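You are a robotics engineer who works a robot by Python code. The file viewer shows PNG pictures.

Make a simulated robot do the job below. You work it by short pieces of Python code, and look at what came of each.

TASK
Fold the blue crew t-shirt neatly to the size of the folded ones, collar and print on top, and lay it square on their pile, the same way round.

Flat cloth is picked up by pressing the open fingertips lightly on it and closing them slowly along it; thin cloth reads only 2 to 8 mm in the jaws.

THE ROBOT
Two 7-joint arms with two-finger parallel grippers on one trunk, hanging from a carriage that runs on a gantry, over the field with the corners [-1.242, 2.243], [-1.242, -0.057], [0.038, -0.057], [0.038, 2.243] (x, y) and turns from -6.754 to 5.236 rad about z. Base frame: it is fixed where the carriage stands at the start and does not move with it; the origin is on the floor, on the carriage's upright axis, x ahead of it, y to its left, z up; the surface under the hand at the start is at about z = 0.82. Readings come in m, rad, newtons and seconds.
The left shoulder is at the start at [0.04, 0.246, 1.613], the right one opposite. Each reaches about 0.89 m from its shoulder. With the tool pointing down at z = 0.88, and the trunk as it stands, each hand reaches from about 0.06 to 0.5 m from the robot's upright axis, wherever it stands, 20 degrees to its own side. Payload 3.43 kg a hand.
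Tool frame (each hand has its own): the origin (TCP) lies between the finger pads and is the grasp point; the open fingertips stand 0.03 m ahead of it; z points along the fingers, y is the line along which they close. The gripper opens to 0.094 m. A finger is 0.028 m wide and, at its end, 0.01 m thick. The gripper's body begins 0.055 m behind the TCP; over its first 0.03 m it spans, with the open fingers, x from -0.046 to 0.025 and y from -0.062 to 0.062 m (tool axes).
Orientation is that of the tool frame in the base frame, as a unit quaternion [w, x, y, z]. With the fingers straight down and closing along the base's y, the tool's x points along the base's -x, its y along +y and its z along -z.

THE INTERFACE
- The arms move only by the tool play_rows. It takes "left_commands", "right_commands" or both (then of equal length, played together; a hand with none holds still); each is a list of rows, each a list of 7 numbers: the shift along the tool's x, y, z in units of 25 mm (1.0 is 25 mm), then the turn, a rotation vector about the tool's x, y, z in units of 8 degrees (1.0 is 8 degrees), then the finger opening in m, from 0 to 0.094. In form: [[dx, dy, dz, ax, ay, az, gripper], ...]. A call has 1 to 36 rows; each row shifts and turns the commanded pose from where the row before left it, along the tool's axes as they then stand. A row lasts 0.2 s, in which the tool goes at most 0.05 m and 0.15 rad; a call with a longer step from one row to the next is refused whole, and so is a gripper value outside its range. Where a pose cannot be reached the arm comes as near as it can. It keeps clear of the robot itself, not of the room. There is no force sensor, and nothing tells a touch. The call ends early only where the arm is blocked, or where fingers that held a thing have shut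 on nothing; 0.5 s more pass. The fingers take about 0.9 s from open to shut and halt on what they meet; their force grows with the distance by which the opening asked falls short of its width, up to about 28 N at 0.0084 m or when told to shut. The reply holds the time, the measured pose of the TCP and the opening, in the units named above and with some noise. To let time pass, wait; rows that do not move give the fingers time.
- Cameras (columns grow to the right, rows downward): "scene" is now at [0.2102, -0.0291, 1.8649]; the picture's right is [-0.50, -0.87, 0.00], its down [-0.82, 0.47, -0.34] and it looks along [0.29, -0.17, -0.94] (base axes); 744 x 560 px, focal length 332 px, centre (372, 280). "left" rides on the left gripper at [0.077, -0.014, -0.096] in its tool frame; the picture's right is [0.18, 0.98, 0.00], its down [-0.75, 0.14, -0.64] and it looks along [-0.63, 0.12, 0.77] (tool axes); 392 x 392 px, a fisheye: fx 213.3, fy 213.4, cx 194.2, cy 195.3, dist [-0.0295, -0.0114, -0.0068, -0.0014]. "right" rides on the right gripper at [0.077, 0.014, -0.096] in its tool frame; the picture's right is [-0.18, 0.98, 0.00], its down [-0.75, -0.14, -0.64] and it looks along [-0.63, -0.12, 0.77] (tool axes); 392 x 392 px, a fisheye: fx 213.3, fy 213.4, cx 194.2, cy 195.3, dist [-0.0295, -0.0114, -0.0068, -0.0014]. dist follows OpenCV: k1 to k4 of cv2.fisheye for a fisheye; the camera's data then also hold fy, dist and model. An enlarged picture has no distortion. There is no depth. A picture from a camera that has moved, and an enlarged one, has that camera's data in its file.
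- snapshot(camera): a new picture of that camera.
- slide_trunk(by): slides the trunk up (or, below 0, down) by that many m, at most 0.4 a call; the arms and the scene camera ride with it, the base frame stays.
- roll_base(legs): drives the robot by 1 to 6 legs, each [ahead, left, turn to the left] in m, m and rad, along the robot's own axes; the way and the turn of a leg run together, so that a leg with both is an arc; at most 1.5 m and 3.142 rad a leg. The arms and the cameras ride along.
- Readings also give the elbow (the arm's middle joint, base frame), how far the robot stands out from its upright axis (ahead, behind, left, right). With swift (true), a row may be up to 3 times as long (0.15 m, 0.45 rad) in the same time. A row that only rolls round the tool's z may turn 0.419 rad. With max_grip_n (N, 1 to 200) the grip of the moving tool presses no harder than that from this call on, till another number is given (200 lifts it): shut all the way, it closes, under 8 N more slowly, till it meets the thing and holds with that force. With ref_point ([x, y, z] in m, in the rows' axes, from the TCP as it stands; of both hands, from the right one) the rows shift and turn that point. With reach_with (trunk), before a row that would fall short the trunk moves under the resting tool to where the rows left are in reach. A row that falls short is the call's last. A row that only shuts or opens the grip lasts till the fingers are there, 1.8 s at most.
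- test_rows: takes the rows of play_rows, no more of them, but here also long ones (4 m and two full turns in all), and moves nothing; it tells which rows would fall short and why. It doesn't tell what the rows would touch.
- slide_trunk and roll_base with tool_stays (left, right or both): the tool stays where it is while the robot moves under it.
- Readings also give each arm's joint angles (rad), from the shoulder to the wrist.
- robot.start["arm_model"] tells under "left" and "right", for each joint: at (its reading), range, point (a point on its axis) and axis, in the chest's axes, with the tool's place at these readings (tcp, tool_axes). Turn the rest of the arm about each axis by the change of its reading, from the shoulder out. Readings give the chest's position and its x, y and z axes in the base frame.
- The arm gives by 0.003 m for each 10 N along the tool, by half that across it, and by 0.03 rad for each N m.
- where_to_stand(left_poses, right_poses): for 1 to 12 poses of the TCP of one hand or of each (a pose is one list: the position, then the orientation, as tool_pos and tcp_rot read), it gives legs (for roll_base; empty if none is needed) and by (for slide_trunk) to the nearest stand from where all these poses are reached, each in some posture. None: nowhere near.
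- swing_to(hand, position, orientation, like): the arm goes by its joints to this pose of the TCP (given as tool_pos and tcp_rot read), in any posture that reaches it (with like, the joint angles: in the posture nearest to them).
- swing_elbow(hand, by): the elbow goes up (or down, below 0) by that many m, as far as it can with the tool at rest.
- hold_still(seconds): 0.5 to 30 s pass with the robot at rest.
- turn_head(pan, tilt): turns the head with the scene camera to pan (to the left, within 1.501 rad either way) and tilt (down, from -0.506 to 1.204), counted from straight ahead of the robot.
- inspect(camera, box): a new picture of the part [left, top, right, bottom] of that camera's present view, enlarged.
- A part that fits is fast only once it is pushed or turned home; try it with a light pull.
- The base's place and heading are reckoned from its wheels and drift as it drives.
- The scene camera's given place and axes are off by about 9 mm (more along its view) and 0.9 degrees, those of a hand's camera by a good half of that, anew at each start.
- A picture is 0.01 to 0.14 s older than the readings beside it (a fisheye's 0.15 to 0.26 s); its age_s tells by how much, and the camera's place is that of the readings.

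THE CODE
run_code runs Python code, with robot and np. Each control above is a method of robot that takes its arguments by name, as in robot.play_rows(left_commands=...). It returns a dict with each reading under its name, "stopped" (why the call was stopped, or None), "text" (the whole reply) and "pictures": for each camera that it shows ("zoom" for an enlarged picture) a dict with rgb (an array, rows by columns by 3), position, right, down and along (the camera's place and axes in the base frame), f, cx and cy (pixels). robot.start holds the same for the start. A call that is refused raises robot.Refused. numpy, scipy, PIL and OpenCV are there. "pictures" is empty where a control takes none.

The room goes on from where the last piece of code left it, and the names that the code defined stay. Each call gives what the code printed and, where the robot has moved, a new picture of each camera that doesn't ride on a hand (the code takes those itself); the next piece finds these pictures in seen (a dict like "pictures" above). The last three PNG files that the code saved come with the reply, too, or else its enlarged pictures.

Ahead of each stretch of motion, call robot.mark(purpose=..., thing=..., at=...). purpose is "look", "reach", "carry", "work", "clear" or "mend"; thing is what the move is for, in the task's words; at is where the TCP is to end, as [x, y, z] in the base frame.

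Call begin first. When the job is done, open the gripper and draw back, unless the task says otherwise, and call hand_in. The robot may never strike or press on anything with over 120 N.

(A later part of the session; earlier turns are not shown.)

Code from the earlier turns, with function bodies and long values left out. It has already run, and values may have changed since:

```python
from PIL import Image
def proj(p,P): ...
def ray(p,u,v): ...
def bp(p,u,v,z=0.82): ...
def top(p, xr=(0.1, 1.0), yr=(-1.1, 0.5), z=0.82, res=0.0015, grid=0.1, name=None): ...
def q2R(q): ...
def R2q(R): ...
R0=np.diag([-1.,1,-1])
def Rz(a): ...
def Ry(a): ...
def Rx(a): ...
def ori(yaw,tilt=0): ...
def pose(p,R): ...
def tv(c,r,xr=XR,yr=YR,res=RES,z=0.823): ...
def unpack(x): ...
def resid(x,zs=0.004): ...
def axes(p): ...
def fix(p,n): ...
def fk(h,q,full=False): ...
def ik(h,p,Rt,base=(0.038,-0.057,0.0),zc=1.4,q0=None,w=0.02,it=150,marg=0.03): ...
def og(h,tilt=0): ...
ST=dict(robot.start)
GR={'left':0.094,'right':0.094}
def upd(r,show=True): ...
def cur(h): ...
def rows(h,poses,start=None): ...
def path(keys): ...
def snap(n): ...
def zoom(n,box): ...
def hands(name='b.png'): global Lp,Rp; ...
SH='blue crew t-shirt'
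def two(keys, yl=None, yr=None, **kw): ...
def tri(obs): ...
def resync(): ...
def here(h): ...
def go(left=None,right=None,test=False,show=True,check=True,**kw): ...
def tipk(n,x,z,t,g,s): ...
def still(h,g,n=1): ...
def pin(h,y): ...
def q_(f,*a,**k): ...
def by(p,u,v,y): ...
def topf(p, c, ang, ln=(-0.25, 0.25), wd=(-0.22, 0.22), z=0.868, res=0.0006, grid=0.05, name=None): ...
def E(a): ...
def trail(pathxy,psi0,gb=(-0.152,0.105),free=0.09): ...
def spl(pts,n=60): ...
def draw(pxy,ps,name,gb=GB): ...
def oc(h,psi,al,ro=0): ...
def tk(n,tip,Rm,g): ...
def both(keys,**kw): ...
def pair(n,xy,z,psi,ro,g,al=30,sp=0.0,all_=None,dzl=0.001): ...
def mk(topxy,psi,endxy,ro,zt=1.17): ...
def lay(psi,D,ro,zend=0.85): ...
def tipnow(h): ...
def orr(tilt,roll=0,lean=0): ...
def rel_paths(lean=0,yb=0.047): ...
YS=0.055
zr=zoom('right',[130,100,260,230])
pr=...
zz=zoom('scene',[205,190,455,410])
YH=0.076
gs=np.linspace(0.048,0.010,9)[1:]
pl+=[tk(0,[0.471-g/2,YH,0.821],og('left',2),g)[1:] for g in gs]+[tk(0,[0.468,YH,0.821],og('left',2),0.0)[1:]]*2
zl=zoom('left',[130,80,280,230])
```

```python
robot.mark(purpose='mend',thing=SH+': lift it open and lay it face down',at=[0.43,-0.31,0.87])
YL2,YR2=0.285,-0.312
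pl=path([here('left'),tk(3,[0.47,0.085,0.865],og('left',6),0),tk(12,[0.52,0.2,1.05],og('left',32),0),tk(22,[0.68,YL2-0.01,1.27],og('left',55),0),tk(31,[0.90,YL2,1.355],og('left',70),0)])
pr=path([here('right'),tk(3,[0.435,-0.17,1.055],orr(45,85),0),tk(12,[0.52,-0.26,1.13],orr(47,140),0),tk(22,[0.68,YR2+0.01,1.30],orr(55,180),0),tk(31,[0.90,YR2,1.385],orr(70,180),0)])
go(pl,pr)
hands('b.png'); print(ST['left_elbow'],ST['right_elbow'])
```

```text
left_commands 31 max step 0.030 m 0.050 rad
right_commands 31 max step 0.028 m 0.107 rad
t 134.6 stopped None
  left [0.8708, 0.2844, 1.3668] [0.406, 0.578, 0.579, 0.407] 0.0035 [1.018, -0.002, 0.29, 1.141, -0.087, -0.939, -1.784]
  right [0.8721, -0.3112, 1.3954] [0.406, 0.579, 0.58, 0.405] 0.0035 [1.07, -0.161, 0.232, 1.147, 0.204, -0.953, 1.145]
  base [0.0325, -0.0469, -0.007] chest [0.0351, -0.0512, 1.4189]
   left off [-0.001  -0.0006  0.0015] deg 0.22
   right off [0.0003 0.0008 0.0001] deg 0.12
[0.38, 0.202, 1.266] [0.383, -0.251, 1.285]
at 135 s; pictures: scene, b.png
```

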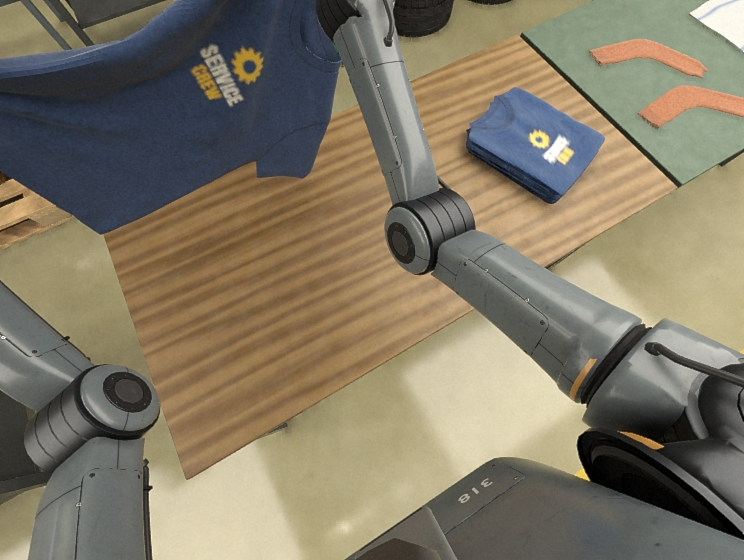

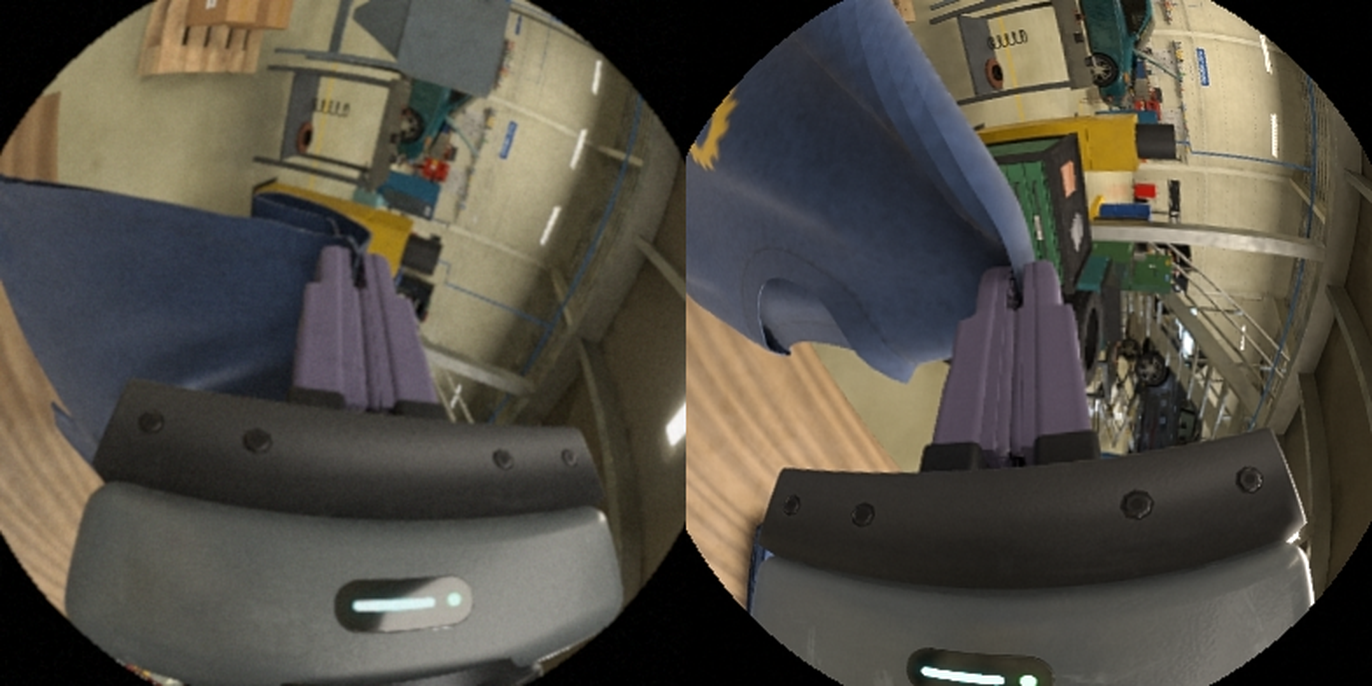

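```python
s_=snap('scene')
for z in (0.825,0.85,0.88): print(z,bp(s_,305,178,z),bp(s_,257,177,z))
def bx(p,u,v,x):
    D=ray(p,u,v); o=p['position']; return o+D*(x-o[0])/D[0]
print('hem corner',bx(s_,104,234,0.9),'gear',bx(s_,247,65,0.9),'armpit',bx(s_,256,161,0.9))
Image.fromarray(zoom('scene',[200,90,380,220])['rgb']).save('a.png')
```

```text
0.825 [ 0.891  -0.2201  0.825 ] [ 0.9678 -0.0948  0.825 ]
0.85 [ 0.872 -0.216  0.85 ] [ 0.9465 -0.0943  0.85  ]
0.88 [ 0.8491 -0.211   0.88  ] [ 0.921  -0.0938  0.88  ]
hem corner [0.9    0.2997 0.9451] gear [ 0.9    -0.1765  1.2014] armpit [ 0.9    -0.1101  0.9604]
at 138 s; pictures: a.png
```

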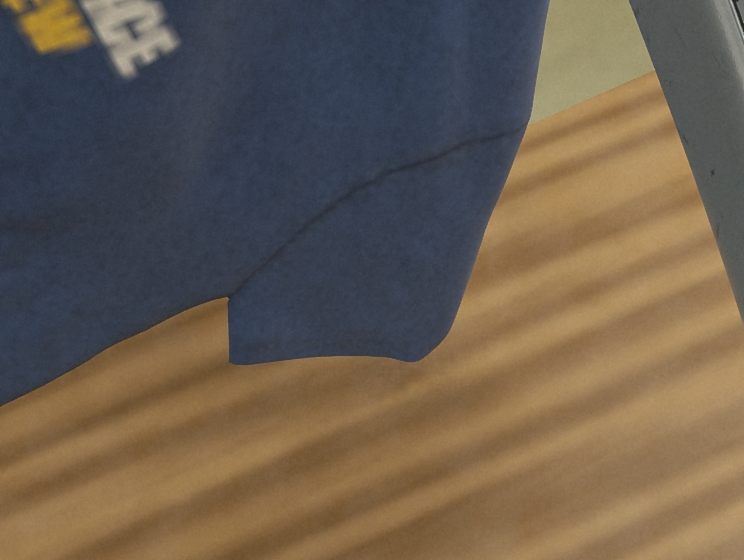

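```python
YL2,YR2=0.294,-0.319
def tw(keys):
    # keys: (row, xl, zl, xr, zr, tilt, grip)
    pl=path([here('left')]+[tk(k[0],[k[1],YL2,k[2]],og('left',k[5]),k[6]) for k in keys])
    pr=path([here('right')]+[tk(k[0],[k[3],YR2,k[4]],orr(k[5],180),k[6]) for k in keys]); return pl,pr
go(*tw([(4,0.86,1.342,0.86,1.37,67,0),(9,0.785,1.275,0.785,1.302,60,0),(20,0.605,1.088,0.605,1.115,38,0)]))
hands('b.png'); zz=zoom('scene',[80,110,480,430]); Image.fromarray(zz['rgb']).save('a.png')
top(zz,xr=(0.3,1.05),yr=(-0.45,0.42),z=0.824,res=0.001,grid=0.05,name='c.png');
```

```text
left_commands 20 max step 0.025 m 0.035 rad
right_commands 20 max step 0.024 m 0.035 rad
t 142.6 stopped None
  left [0.5861, 0.2932, 1.1122] [0.23, 0.667, 0.669, 0.234] 0.0035 [0.241, -0.197, 0.456, 1.986, -0.272, -1.513, -1.789]
  right [0.5872, -0.3186, 1.1383] [0.232, 0.667, 0.669, 0.232] 0.0035 [0.202, 0.033, -0.072, 2.037, 0.52, -1.571, 1.126]
  base [0.0326, -0.0468, -0.007] chest [0.0352, -0.0512, 1.4193]
   left off [-0.0004 -0.0008  0.0006] deg 0.47
   right off [ 0.0007  0.0004 -0.0003] deg 0.35
at 144 s; pictures: scene, b.png, a.png, c.png
```

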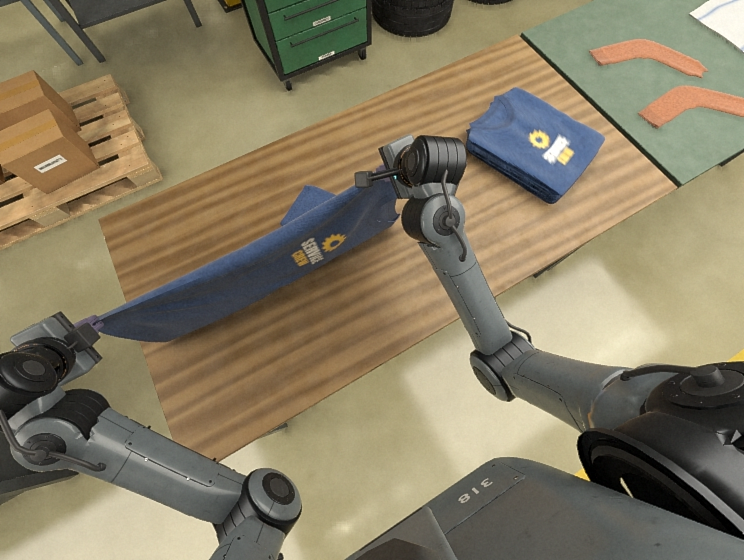

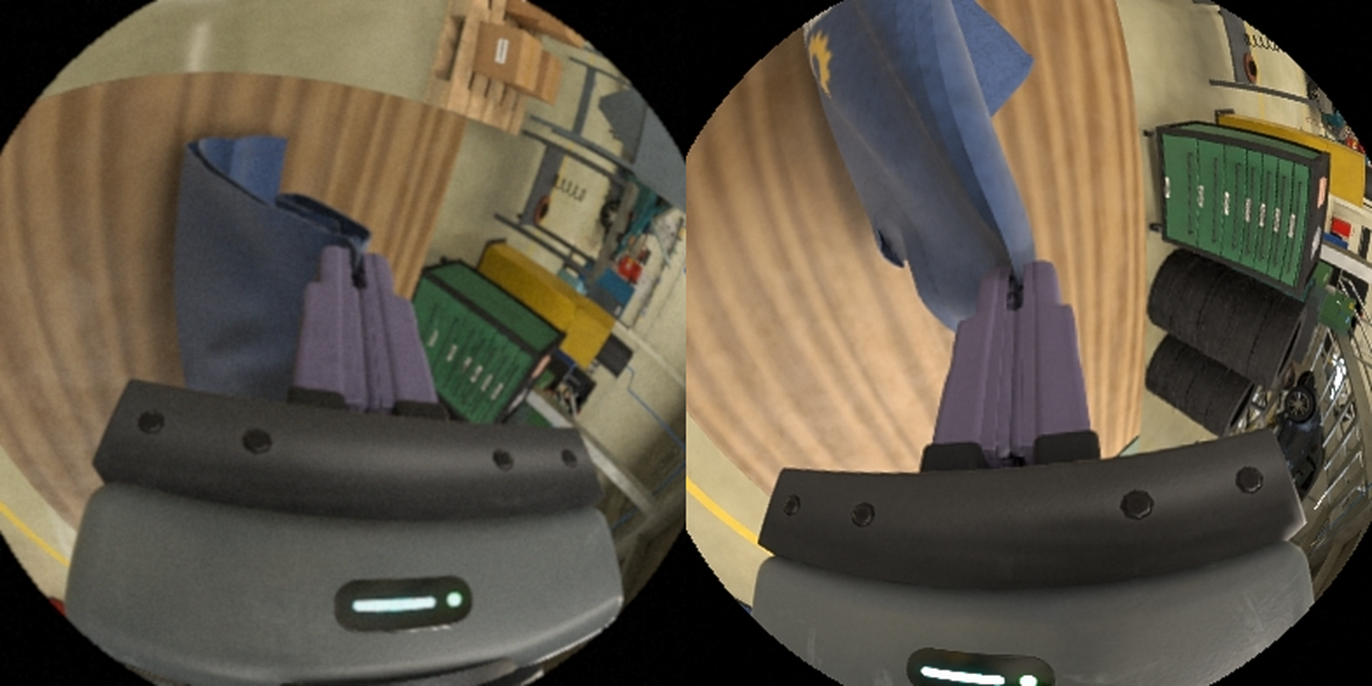

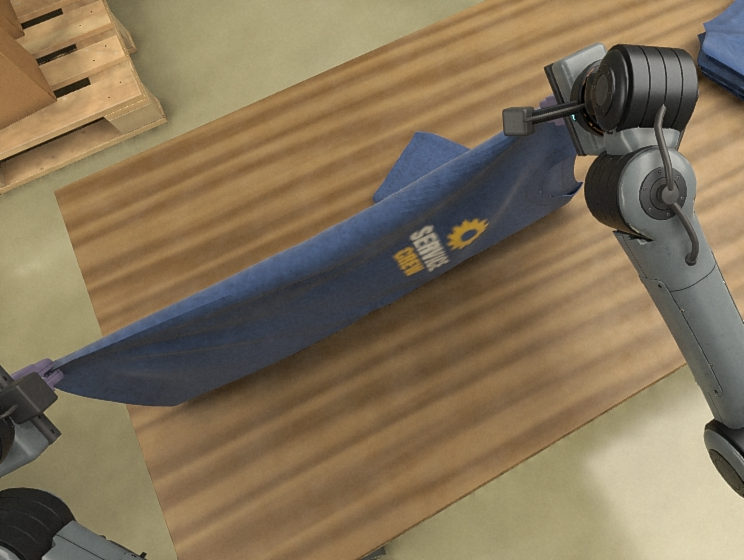

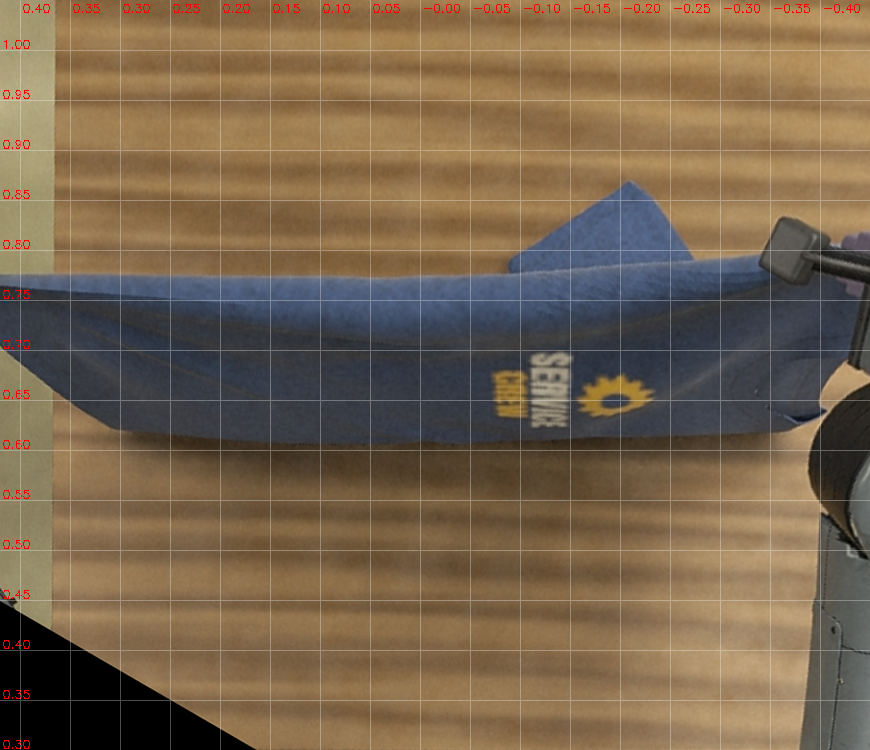

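```python
zl=zoom('left',[95,60,235,170]); Image.fromarray(zl['rgb']).resize((980,980),Image.LANCZOS).save('a.png')
print('B hem corner',bp(Lp,287/1.75,137/1.75,0.824))
for y in (0.305,0.312,0.318): print('A panel corner',by(Lp,277/1.75,201/1.75,y))
print('B sleeve tip',bp(Rp,(1033-686)/1.75,60/1.75,0.824), tipnow('left'),tipnow('right'))
zr=zoom('right',[60,0,240,180]); Image.fromarray(zr['rgb']).resize((980,980),Image.LANCZOS).save('b.png')
```

```text
B hem corner [0.7363 0.3041 0.824 ]
A panel corner [0.6112 0.305  1.0212]
A panel corner [0.6003 0.312  1.0385]
A panel corner [0.591  0.318  1.0534]
B sleeve tip [ 0.8707 -0.2055  0.824 ] [0.605 0.294 1.088] [ 0.605 -0.319  1.115]
at 145 s; pictures: a.png, b.png
```

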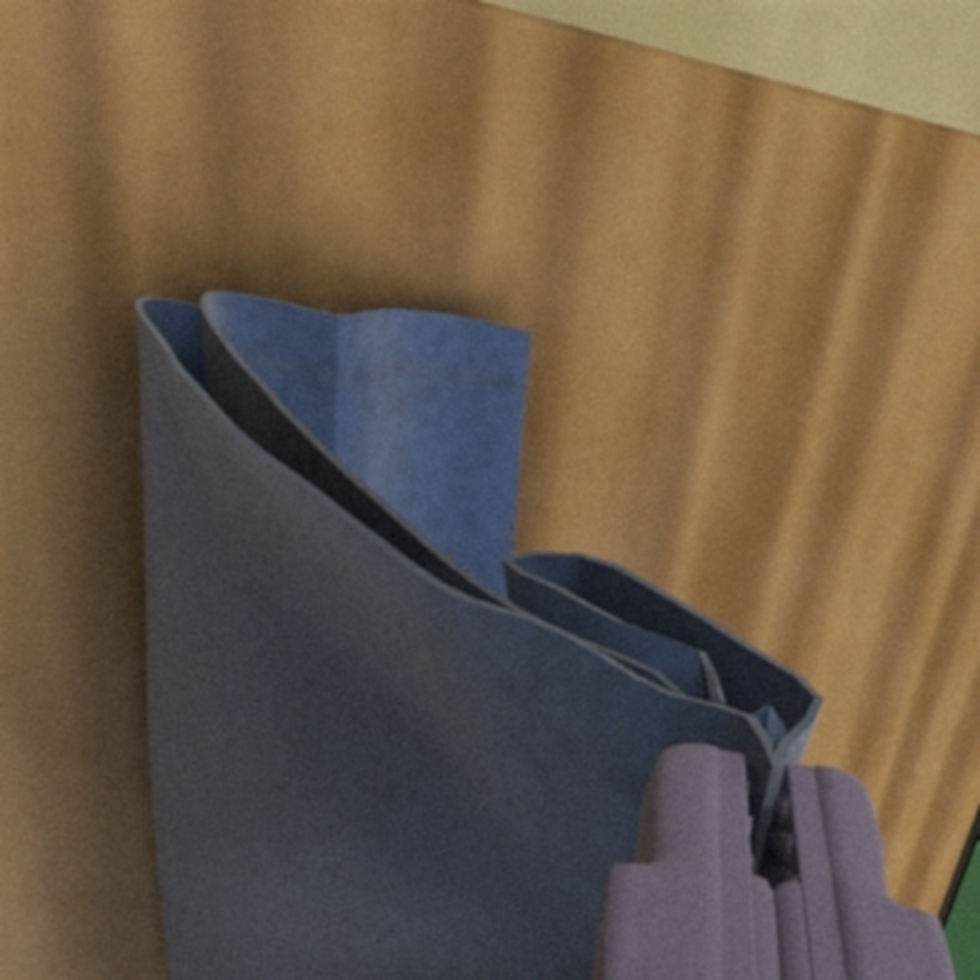

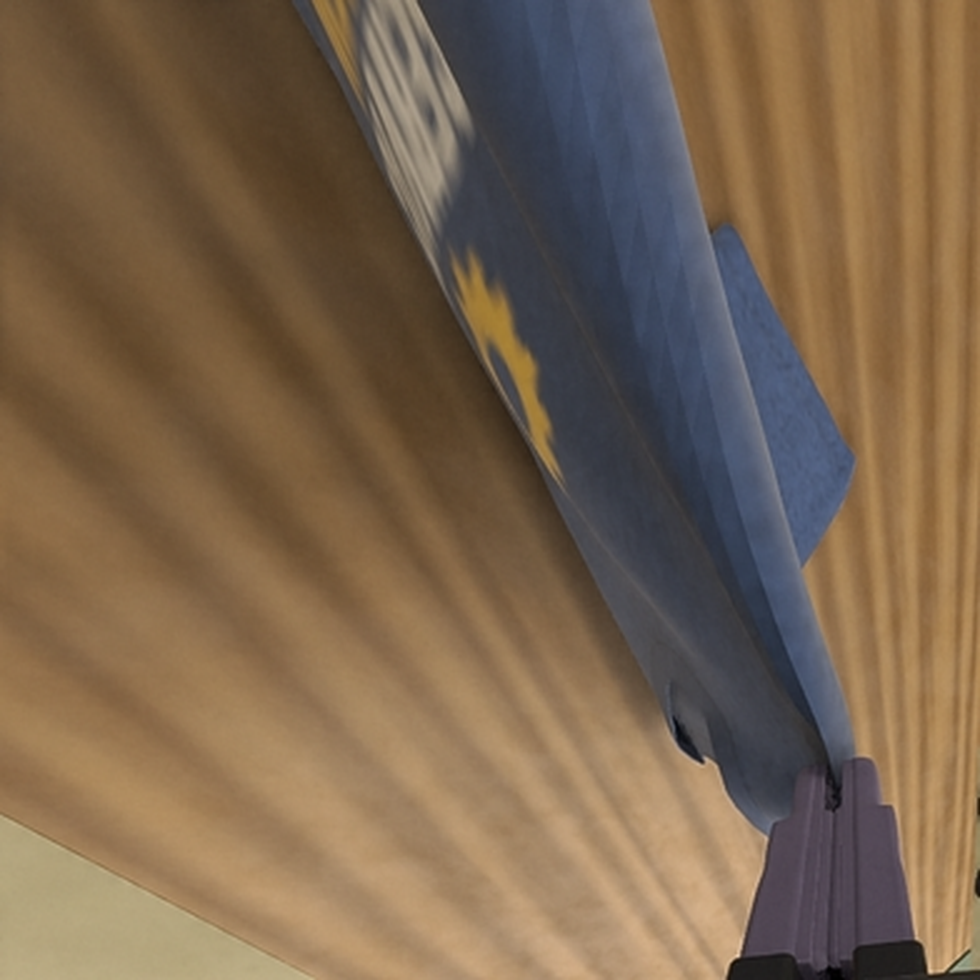

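```python
go(*tw([(6,0.555,0.98,0.582,1.007,30,0),(9,0.512,0.952,0.54,0.979,32,0),(14,0.45,0.885,0.48,0.912,38,0)]))
hands('b.png'); zz=zoom('scene',[110,130,490,450]); Image.fromarray(zz['rgb']).save('a.png')
top(zz,xr=(0.28,0.95),yr=(-0.45,0.42),z=0.828,res=0.001,grid=0.05,name='c.png');
```

```text
left_commands 14 max step 0.023 m 0.023 rad
right_commands 14 max step 0.022 m 0.023 rad
t 149.4 stopped None
  left [0.431, 0.2935, 0.9086] [0.23, 0.669, 0.668, 0.233] 0.0035 [-0.37, -0.087, 0.433, 1.939, -0.51, -0.864, -1.47]
  right [0.4617, -0.3189, 0.9355] [0.23, 0.669, 0.669, 0.228] 0.0035 [-0.358, -0.045, 0.106, 2.002, -0.12, -0.981, 1.574]
  base [0.0325, -0.0469, -0.007] chest [0.035, -0.0513, 1.4192]
   left off [-0.0005 -0.0005 -0.    ] deg 0.33
   right off [ 0.0002  0.0001 -0.0001] deg 0.26
at 150 s; pictures: scene, b.png, a.png, c.png
```

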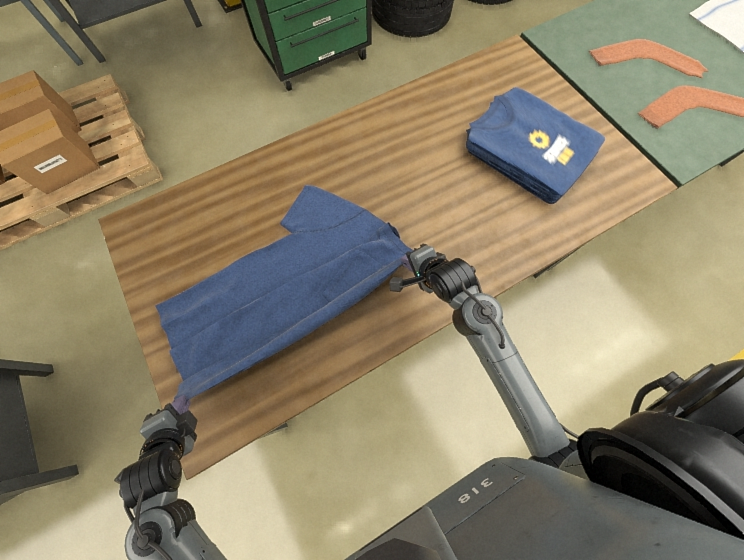

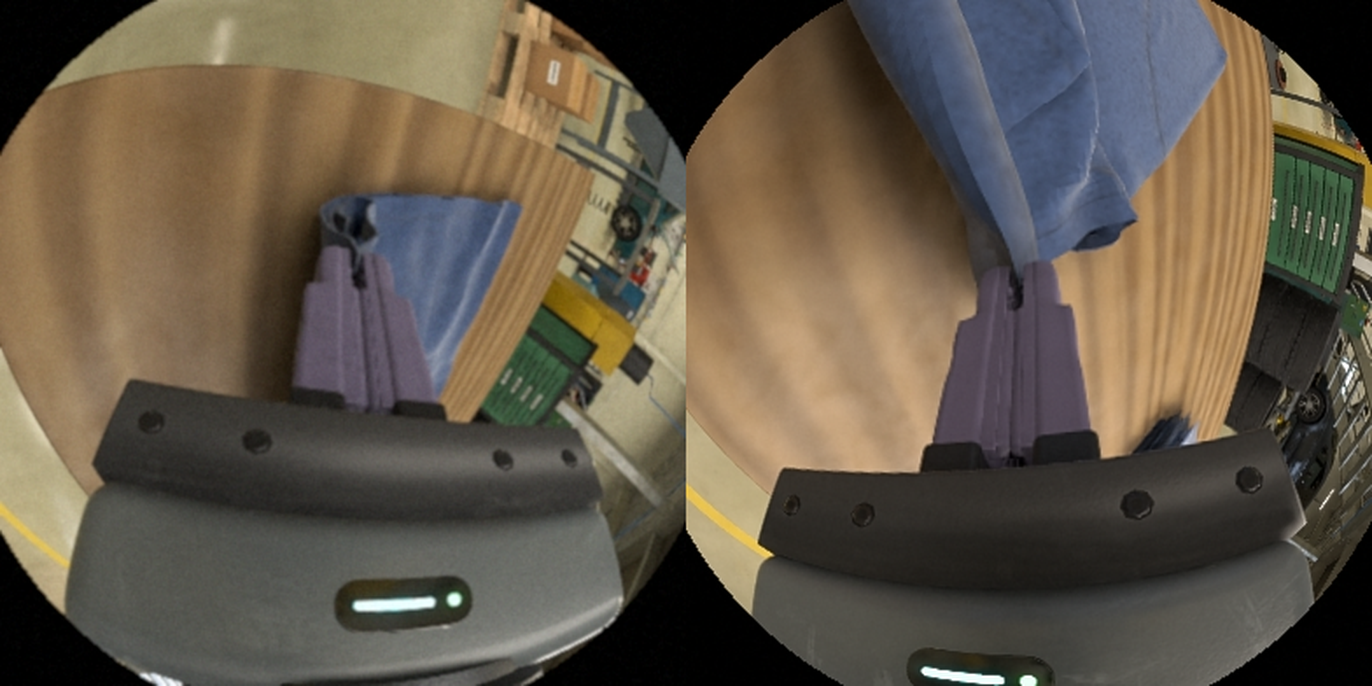

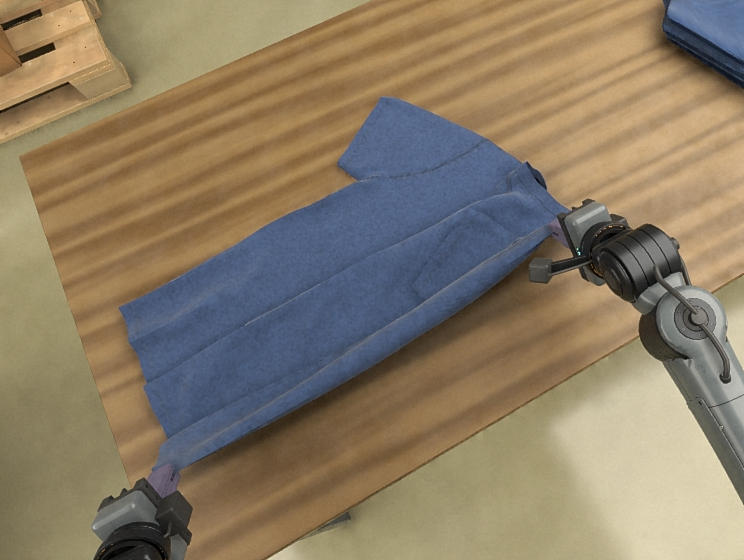

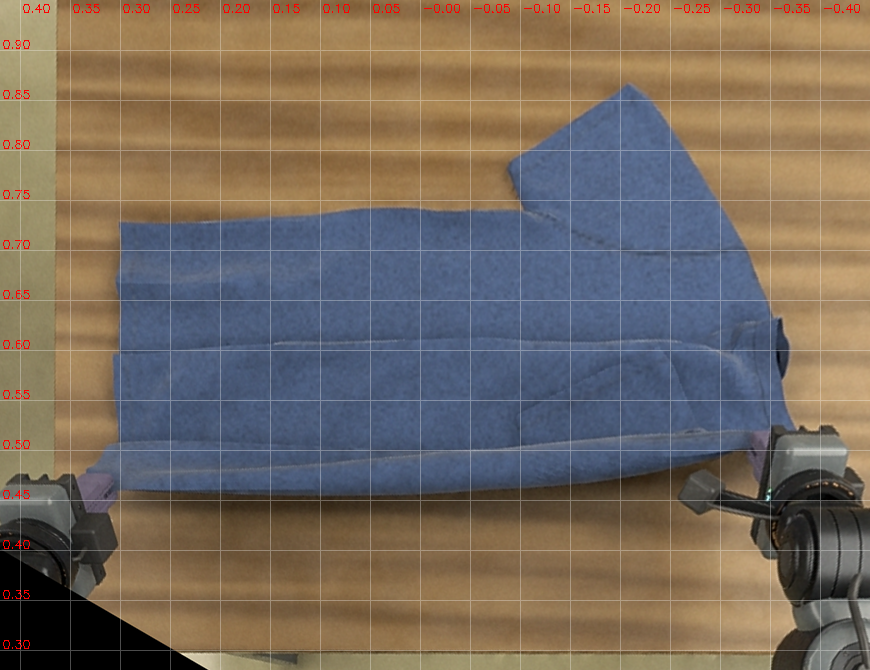

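```python
go(*tw([(4,0.465,0.945,0.485,0.972,34,0),(9,0.522,1.02,0.522,1.047,28,0),(12,0.565,1.032,0.565,1.059,22,0),(16,0.618,1.022,0.622,1.049,18,0),(19,0.585,0.985,0.592,1.012,20,0)]))
hands('b.png'); zz=zoom('scene',[110,130,490,450]); Image.fromarray(zz['rgb']).save('a.png')
zl=zoom('left',[110,70,300,220]); zr=zoom('right',[90,0,320,220])
Image.fromarray(np.hstack([zl['rgb'],zr['rgb']])).resize((1568,784),Image.LANCZOS).save('c.png')
```

```text
left_commands 19 max step 0.025 m 0.035 rad
right_commands 19 max step 0.024 m 0.035 rad
t 156.8 stopped None
  left [0.575, 0.2935, 1.0141] [0.124, 0.696, 0.697, 0.125] 0.0035 [0.827, 0.963, -1.007, 1.63, -1.155, -0.56, 0.374]
  right [0.5827, -0.3184, 1.0402] [0.126, 0.696, 0.696, 0.122] 0.0035 [0.215, -0.019, 0.087, 1.789, -0.127, -1.653, 1.602]
  base [0.0325, -0.0469, -0.007] chest [0.0353, -0.0512, 1.4201]
   left off [ 0.0003 -0.0005  0.0009] deg 0.29
   right off [0.001  0.0006 0.    ] deg 0.38
at 158 s; pictures: scene, b.png, a.png, c.png
```

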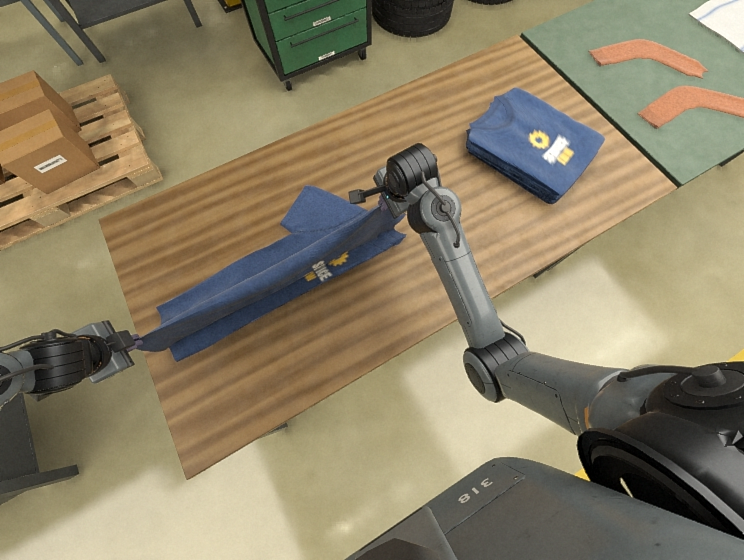

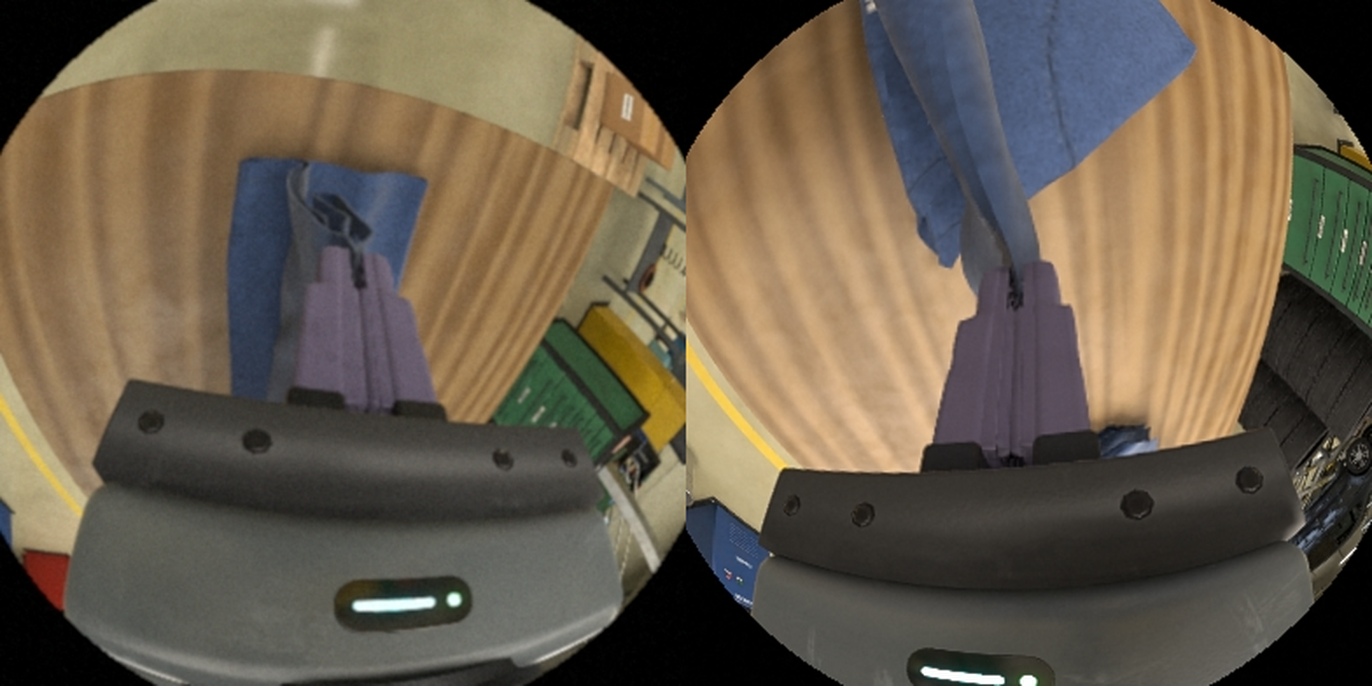

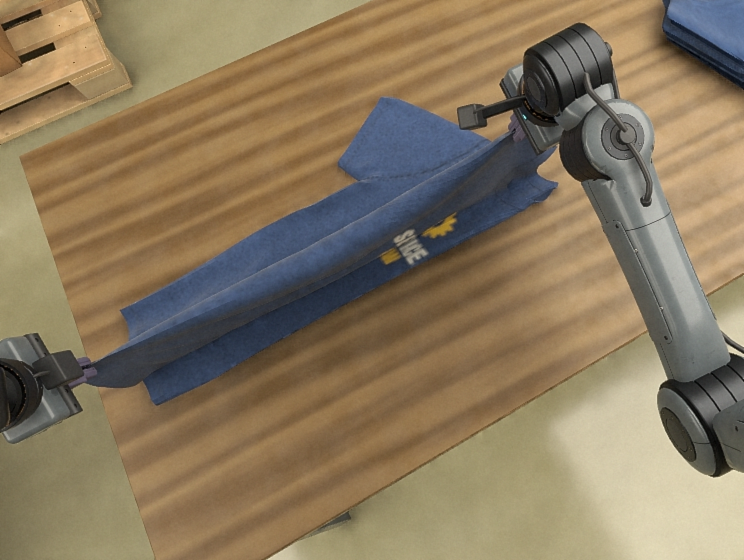

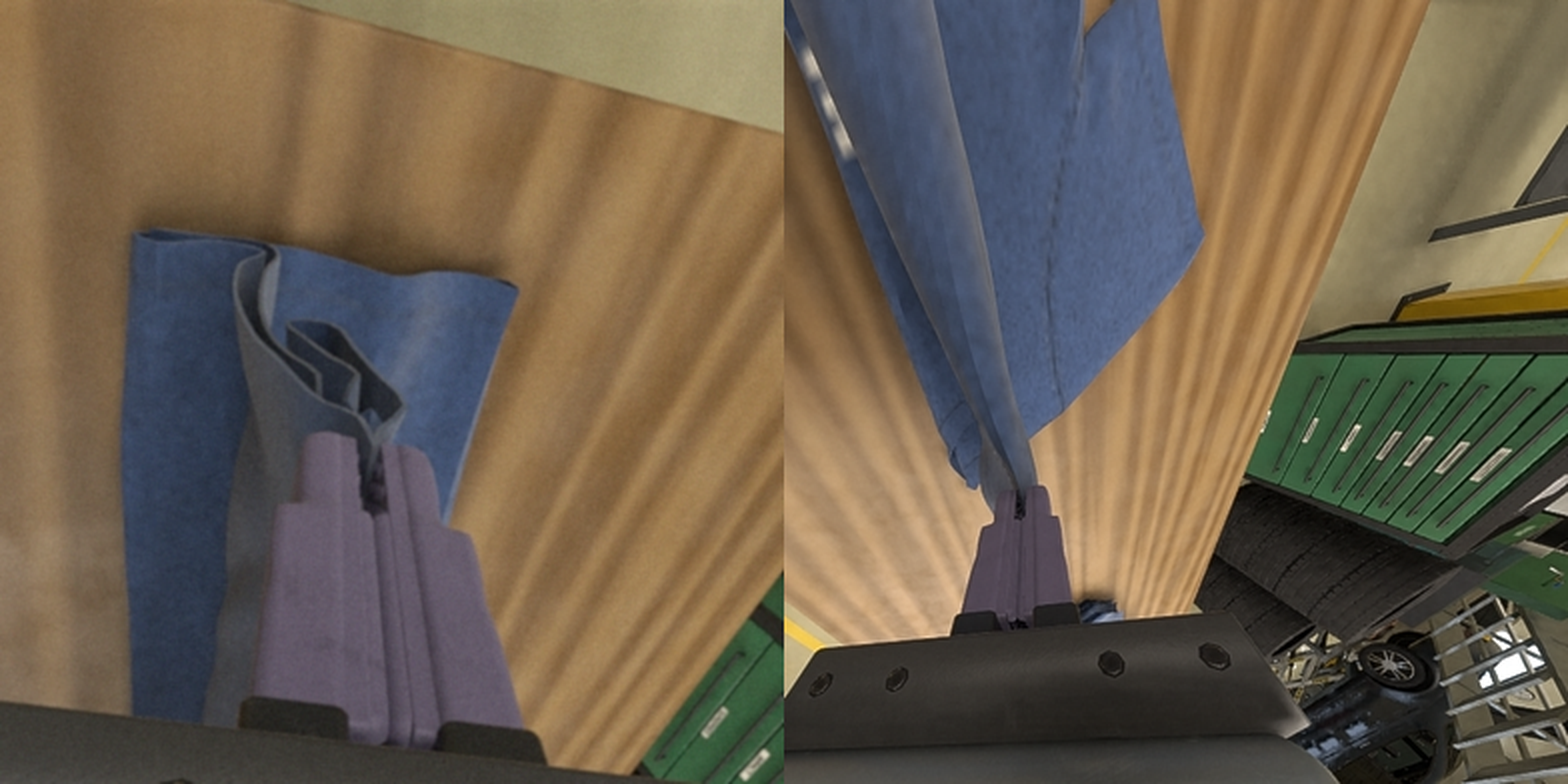

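```python
for n,(u,v) in {'apex':(133,233),'apex low':(150,240),'turn':(272,250),'bulge':(235,285),'mid':(280,375),'tip':(365,430),'panel corner':(290,322),'B corner':(517,287),'ruck':(410,275)}.items():
    print(n,by(zl,u/2,v/2,0.308),bp(zl,u/2,v/2,0.828))
top(zz,xr=(0.28,0.95),yr=(-0.45,0.42),z=0.83,res=0.001,grid=0.05,name='c.png');
```

```text
apex [0.5605 0.308  0.8393] [0.562  0.3053 0.828 ]
apex low [0.565  0.308  0.8456] [0.5679 0.3037 0.828 ]
turn [0.609  0.308  0.8403] [0.6129 0.3051 0.828 ]
bulge [0.5839 0.308  0.8859] [0.5999 0.2914 0.828 ]
mid [0.5783 0.308  0.9518] [0.623  0.2568 0.828 ]
tip [0.5892 0.308  0.9789] [0.6691 0.2318 0.828 ]
panel corner [0.5924 0.308  0.9149] [0.6241 0.2791 0.828 ]
B corner [0.7086 0.308  0.8533] [0.7274 0.3017 0.828 ]
ruck [0.6596 0.308  0.8531] [0.6733 0.3017 0.828 ]
at 158 s; pictures: c.png
```

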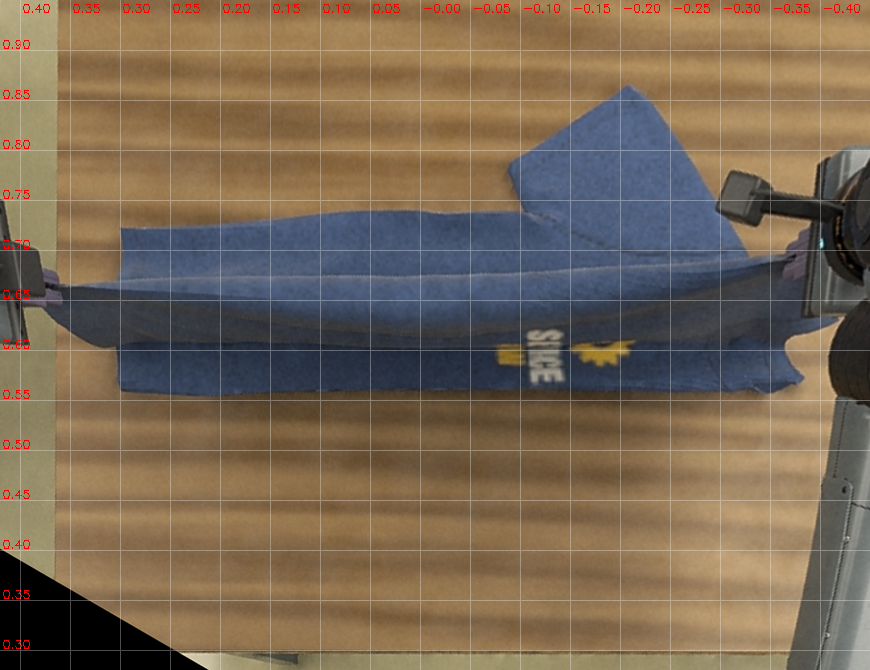

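```python
go(*tw([(5,0.53,1.02,0.528,1.047,26,0),(9,0.485,0.975,0.483,1.002,32,0),(17,0.395,0.882,0.388,0.903,42,0),(21,0.362,0.846,0.334,0.845,48,0)]))
hands('b.png'); zz=zoom('scene',[110,130,490,450]); Image.fromarray(zz['rgb']).save('a.png')
top(zz,xr=(0.26,0.93),yr=(-0.45,0.42),z=0.828,res=0.001,grid=0.05,name='c.png');
```

```text
left_commands 21 max step 0.019 m 0.026 rad
right_commands 21 max step 0.021 m 0.026 rad
t 163.2 stopped None
  left [0.3401, 0.2934, 0.8659] [0.286, 0.646, 0.646, 0.29] 0.0035 [0.021, 1.141, -1.41, 1.874, 0.798, -0.518, -0.55]
  right [0.3121, -0.3187, 0.8648] [0.289, 0.647, 0.646, 0.285] 0.0035 [-0.791, -0.138, 0.176, 1.974, -0.19, -0.34, 1.504]
  base [0.0326, -0.0469, -0.007] chest [0.0351, -0.0513, 1.4189]
   left off [ 0.0004 -0.0006 -0.0002] deg 0.33
   right off [ 0.0004  0.0003 -0.0003] deg 0.36
at 163 s; pictures: scene, b.png, a.png, c.png
```

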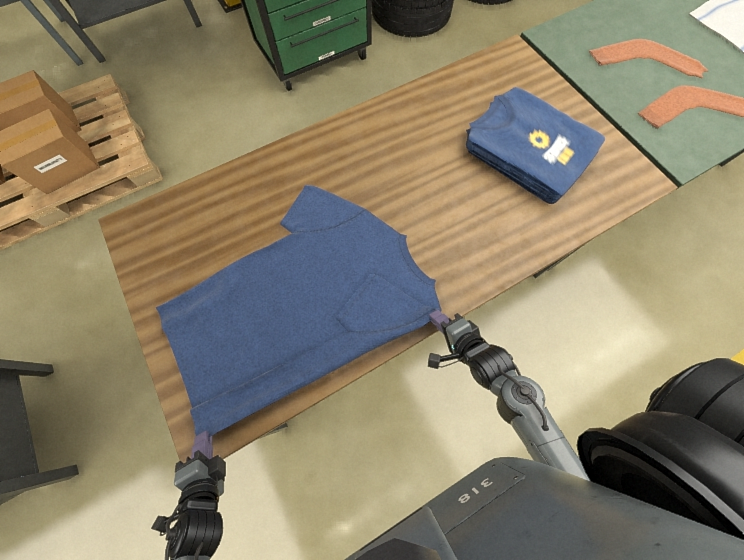

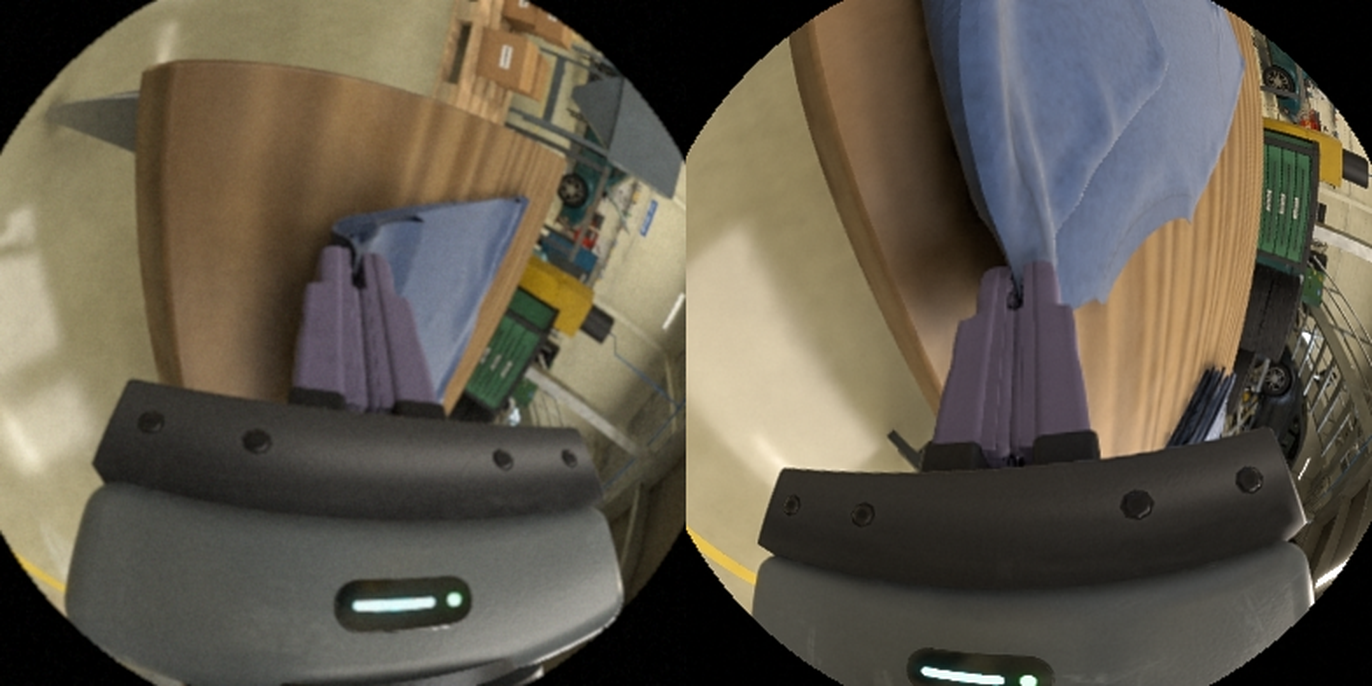

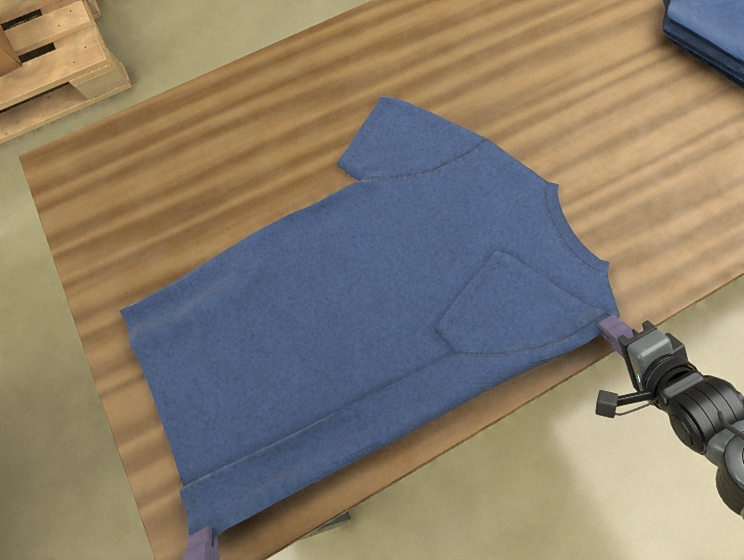

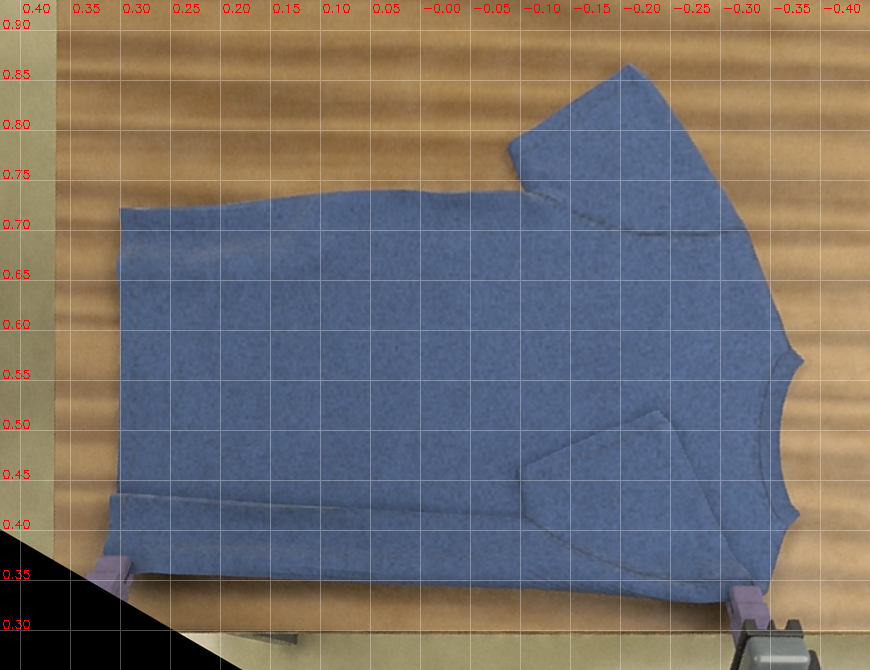

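```python
robot.mark(purpose='mend',thing=SH+': let go and reach for the near sleeve tip',at=[0.5,-0.231,0.856])
tl,tr=tipnow('left'),tipnow('right')
GR['left']=GR['right']=0.028
RP=Rz(-18)@R0
pl=still('left',0.028)+path([here('left'),tk(3,tl+[-0.024,0,0.018],og('left',48),0.032),tk(7,tl+[-0.005,0,0.06],og('left',42),0.045),tk(18,[0.55,0.29,0.92],og('left',20),0.06)])
pr=still('right',0.028)+path([here('right'),tk(3,tr+[-0.024,0,0.018],orr(48,180),0.032),tk(7,tr+[-0.005,0.005,0.06],orr(42,175),0.045),tk(18,[0.497,-0.231,0.856],RP,0.075)])
go(pl,pr)
hands('b.png'); zr=zoom('right',[110,70,290,240]); Image.fromarray(zr['rgb']).resize((980,980),Image.LANCZOS).save('a.png')
top(Rp,xr=(0.30,0.62),yr=(-0.42,-0.06),z=0.826,res=0.0004,grid=0.02,name='c.png');
```

```text
left_commands 19 max step 0.027 m 0.035 rad
right_commands 19 max step 0.030 m 0.123 rad
t 168.7 stopped None
  left [0.5393, 0.2893, 0.9482] [0.122, 0.697, 0.695, 0.125] 0.0605 [0.675, 0.981, -1.04, 1.648, -0.958, -0.604, 0.284]
  right [0.4976, -0.2311, 0.8853] [0.001, 0.157, 0.988, -0.002] 0.0757 [0.19, -0.038, 0.037, 1.415, -0.997, -1.627, 1.279]
  base [0.0325, -0.0469, -0.007] chest [0.035, -0.0513, 1.4194]
   left off [-0.0004 -0.0007  0.    ] deg 0.32
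   right off [ 0.0006 -0.0001 -0.0007] deg 0.26
at 169 s; pictures: scene, b.png, a.png, c.png
```

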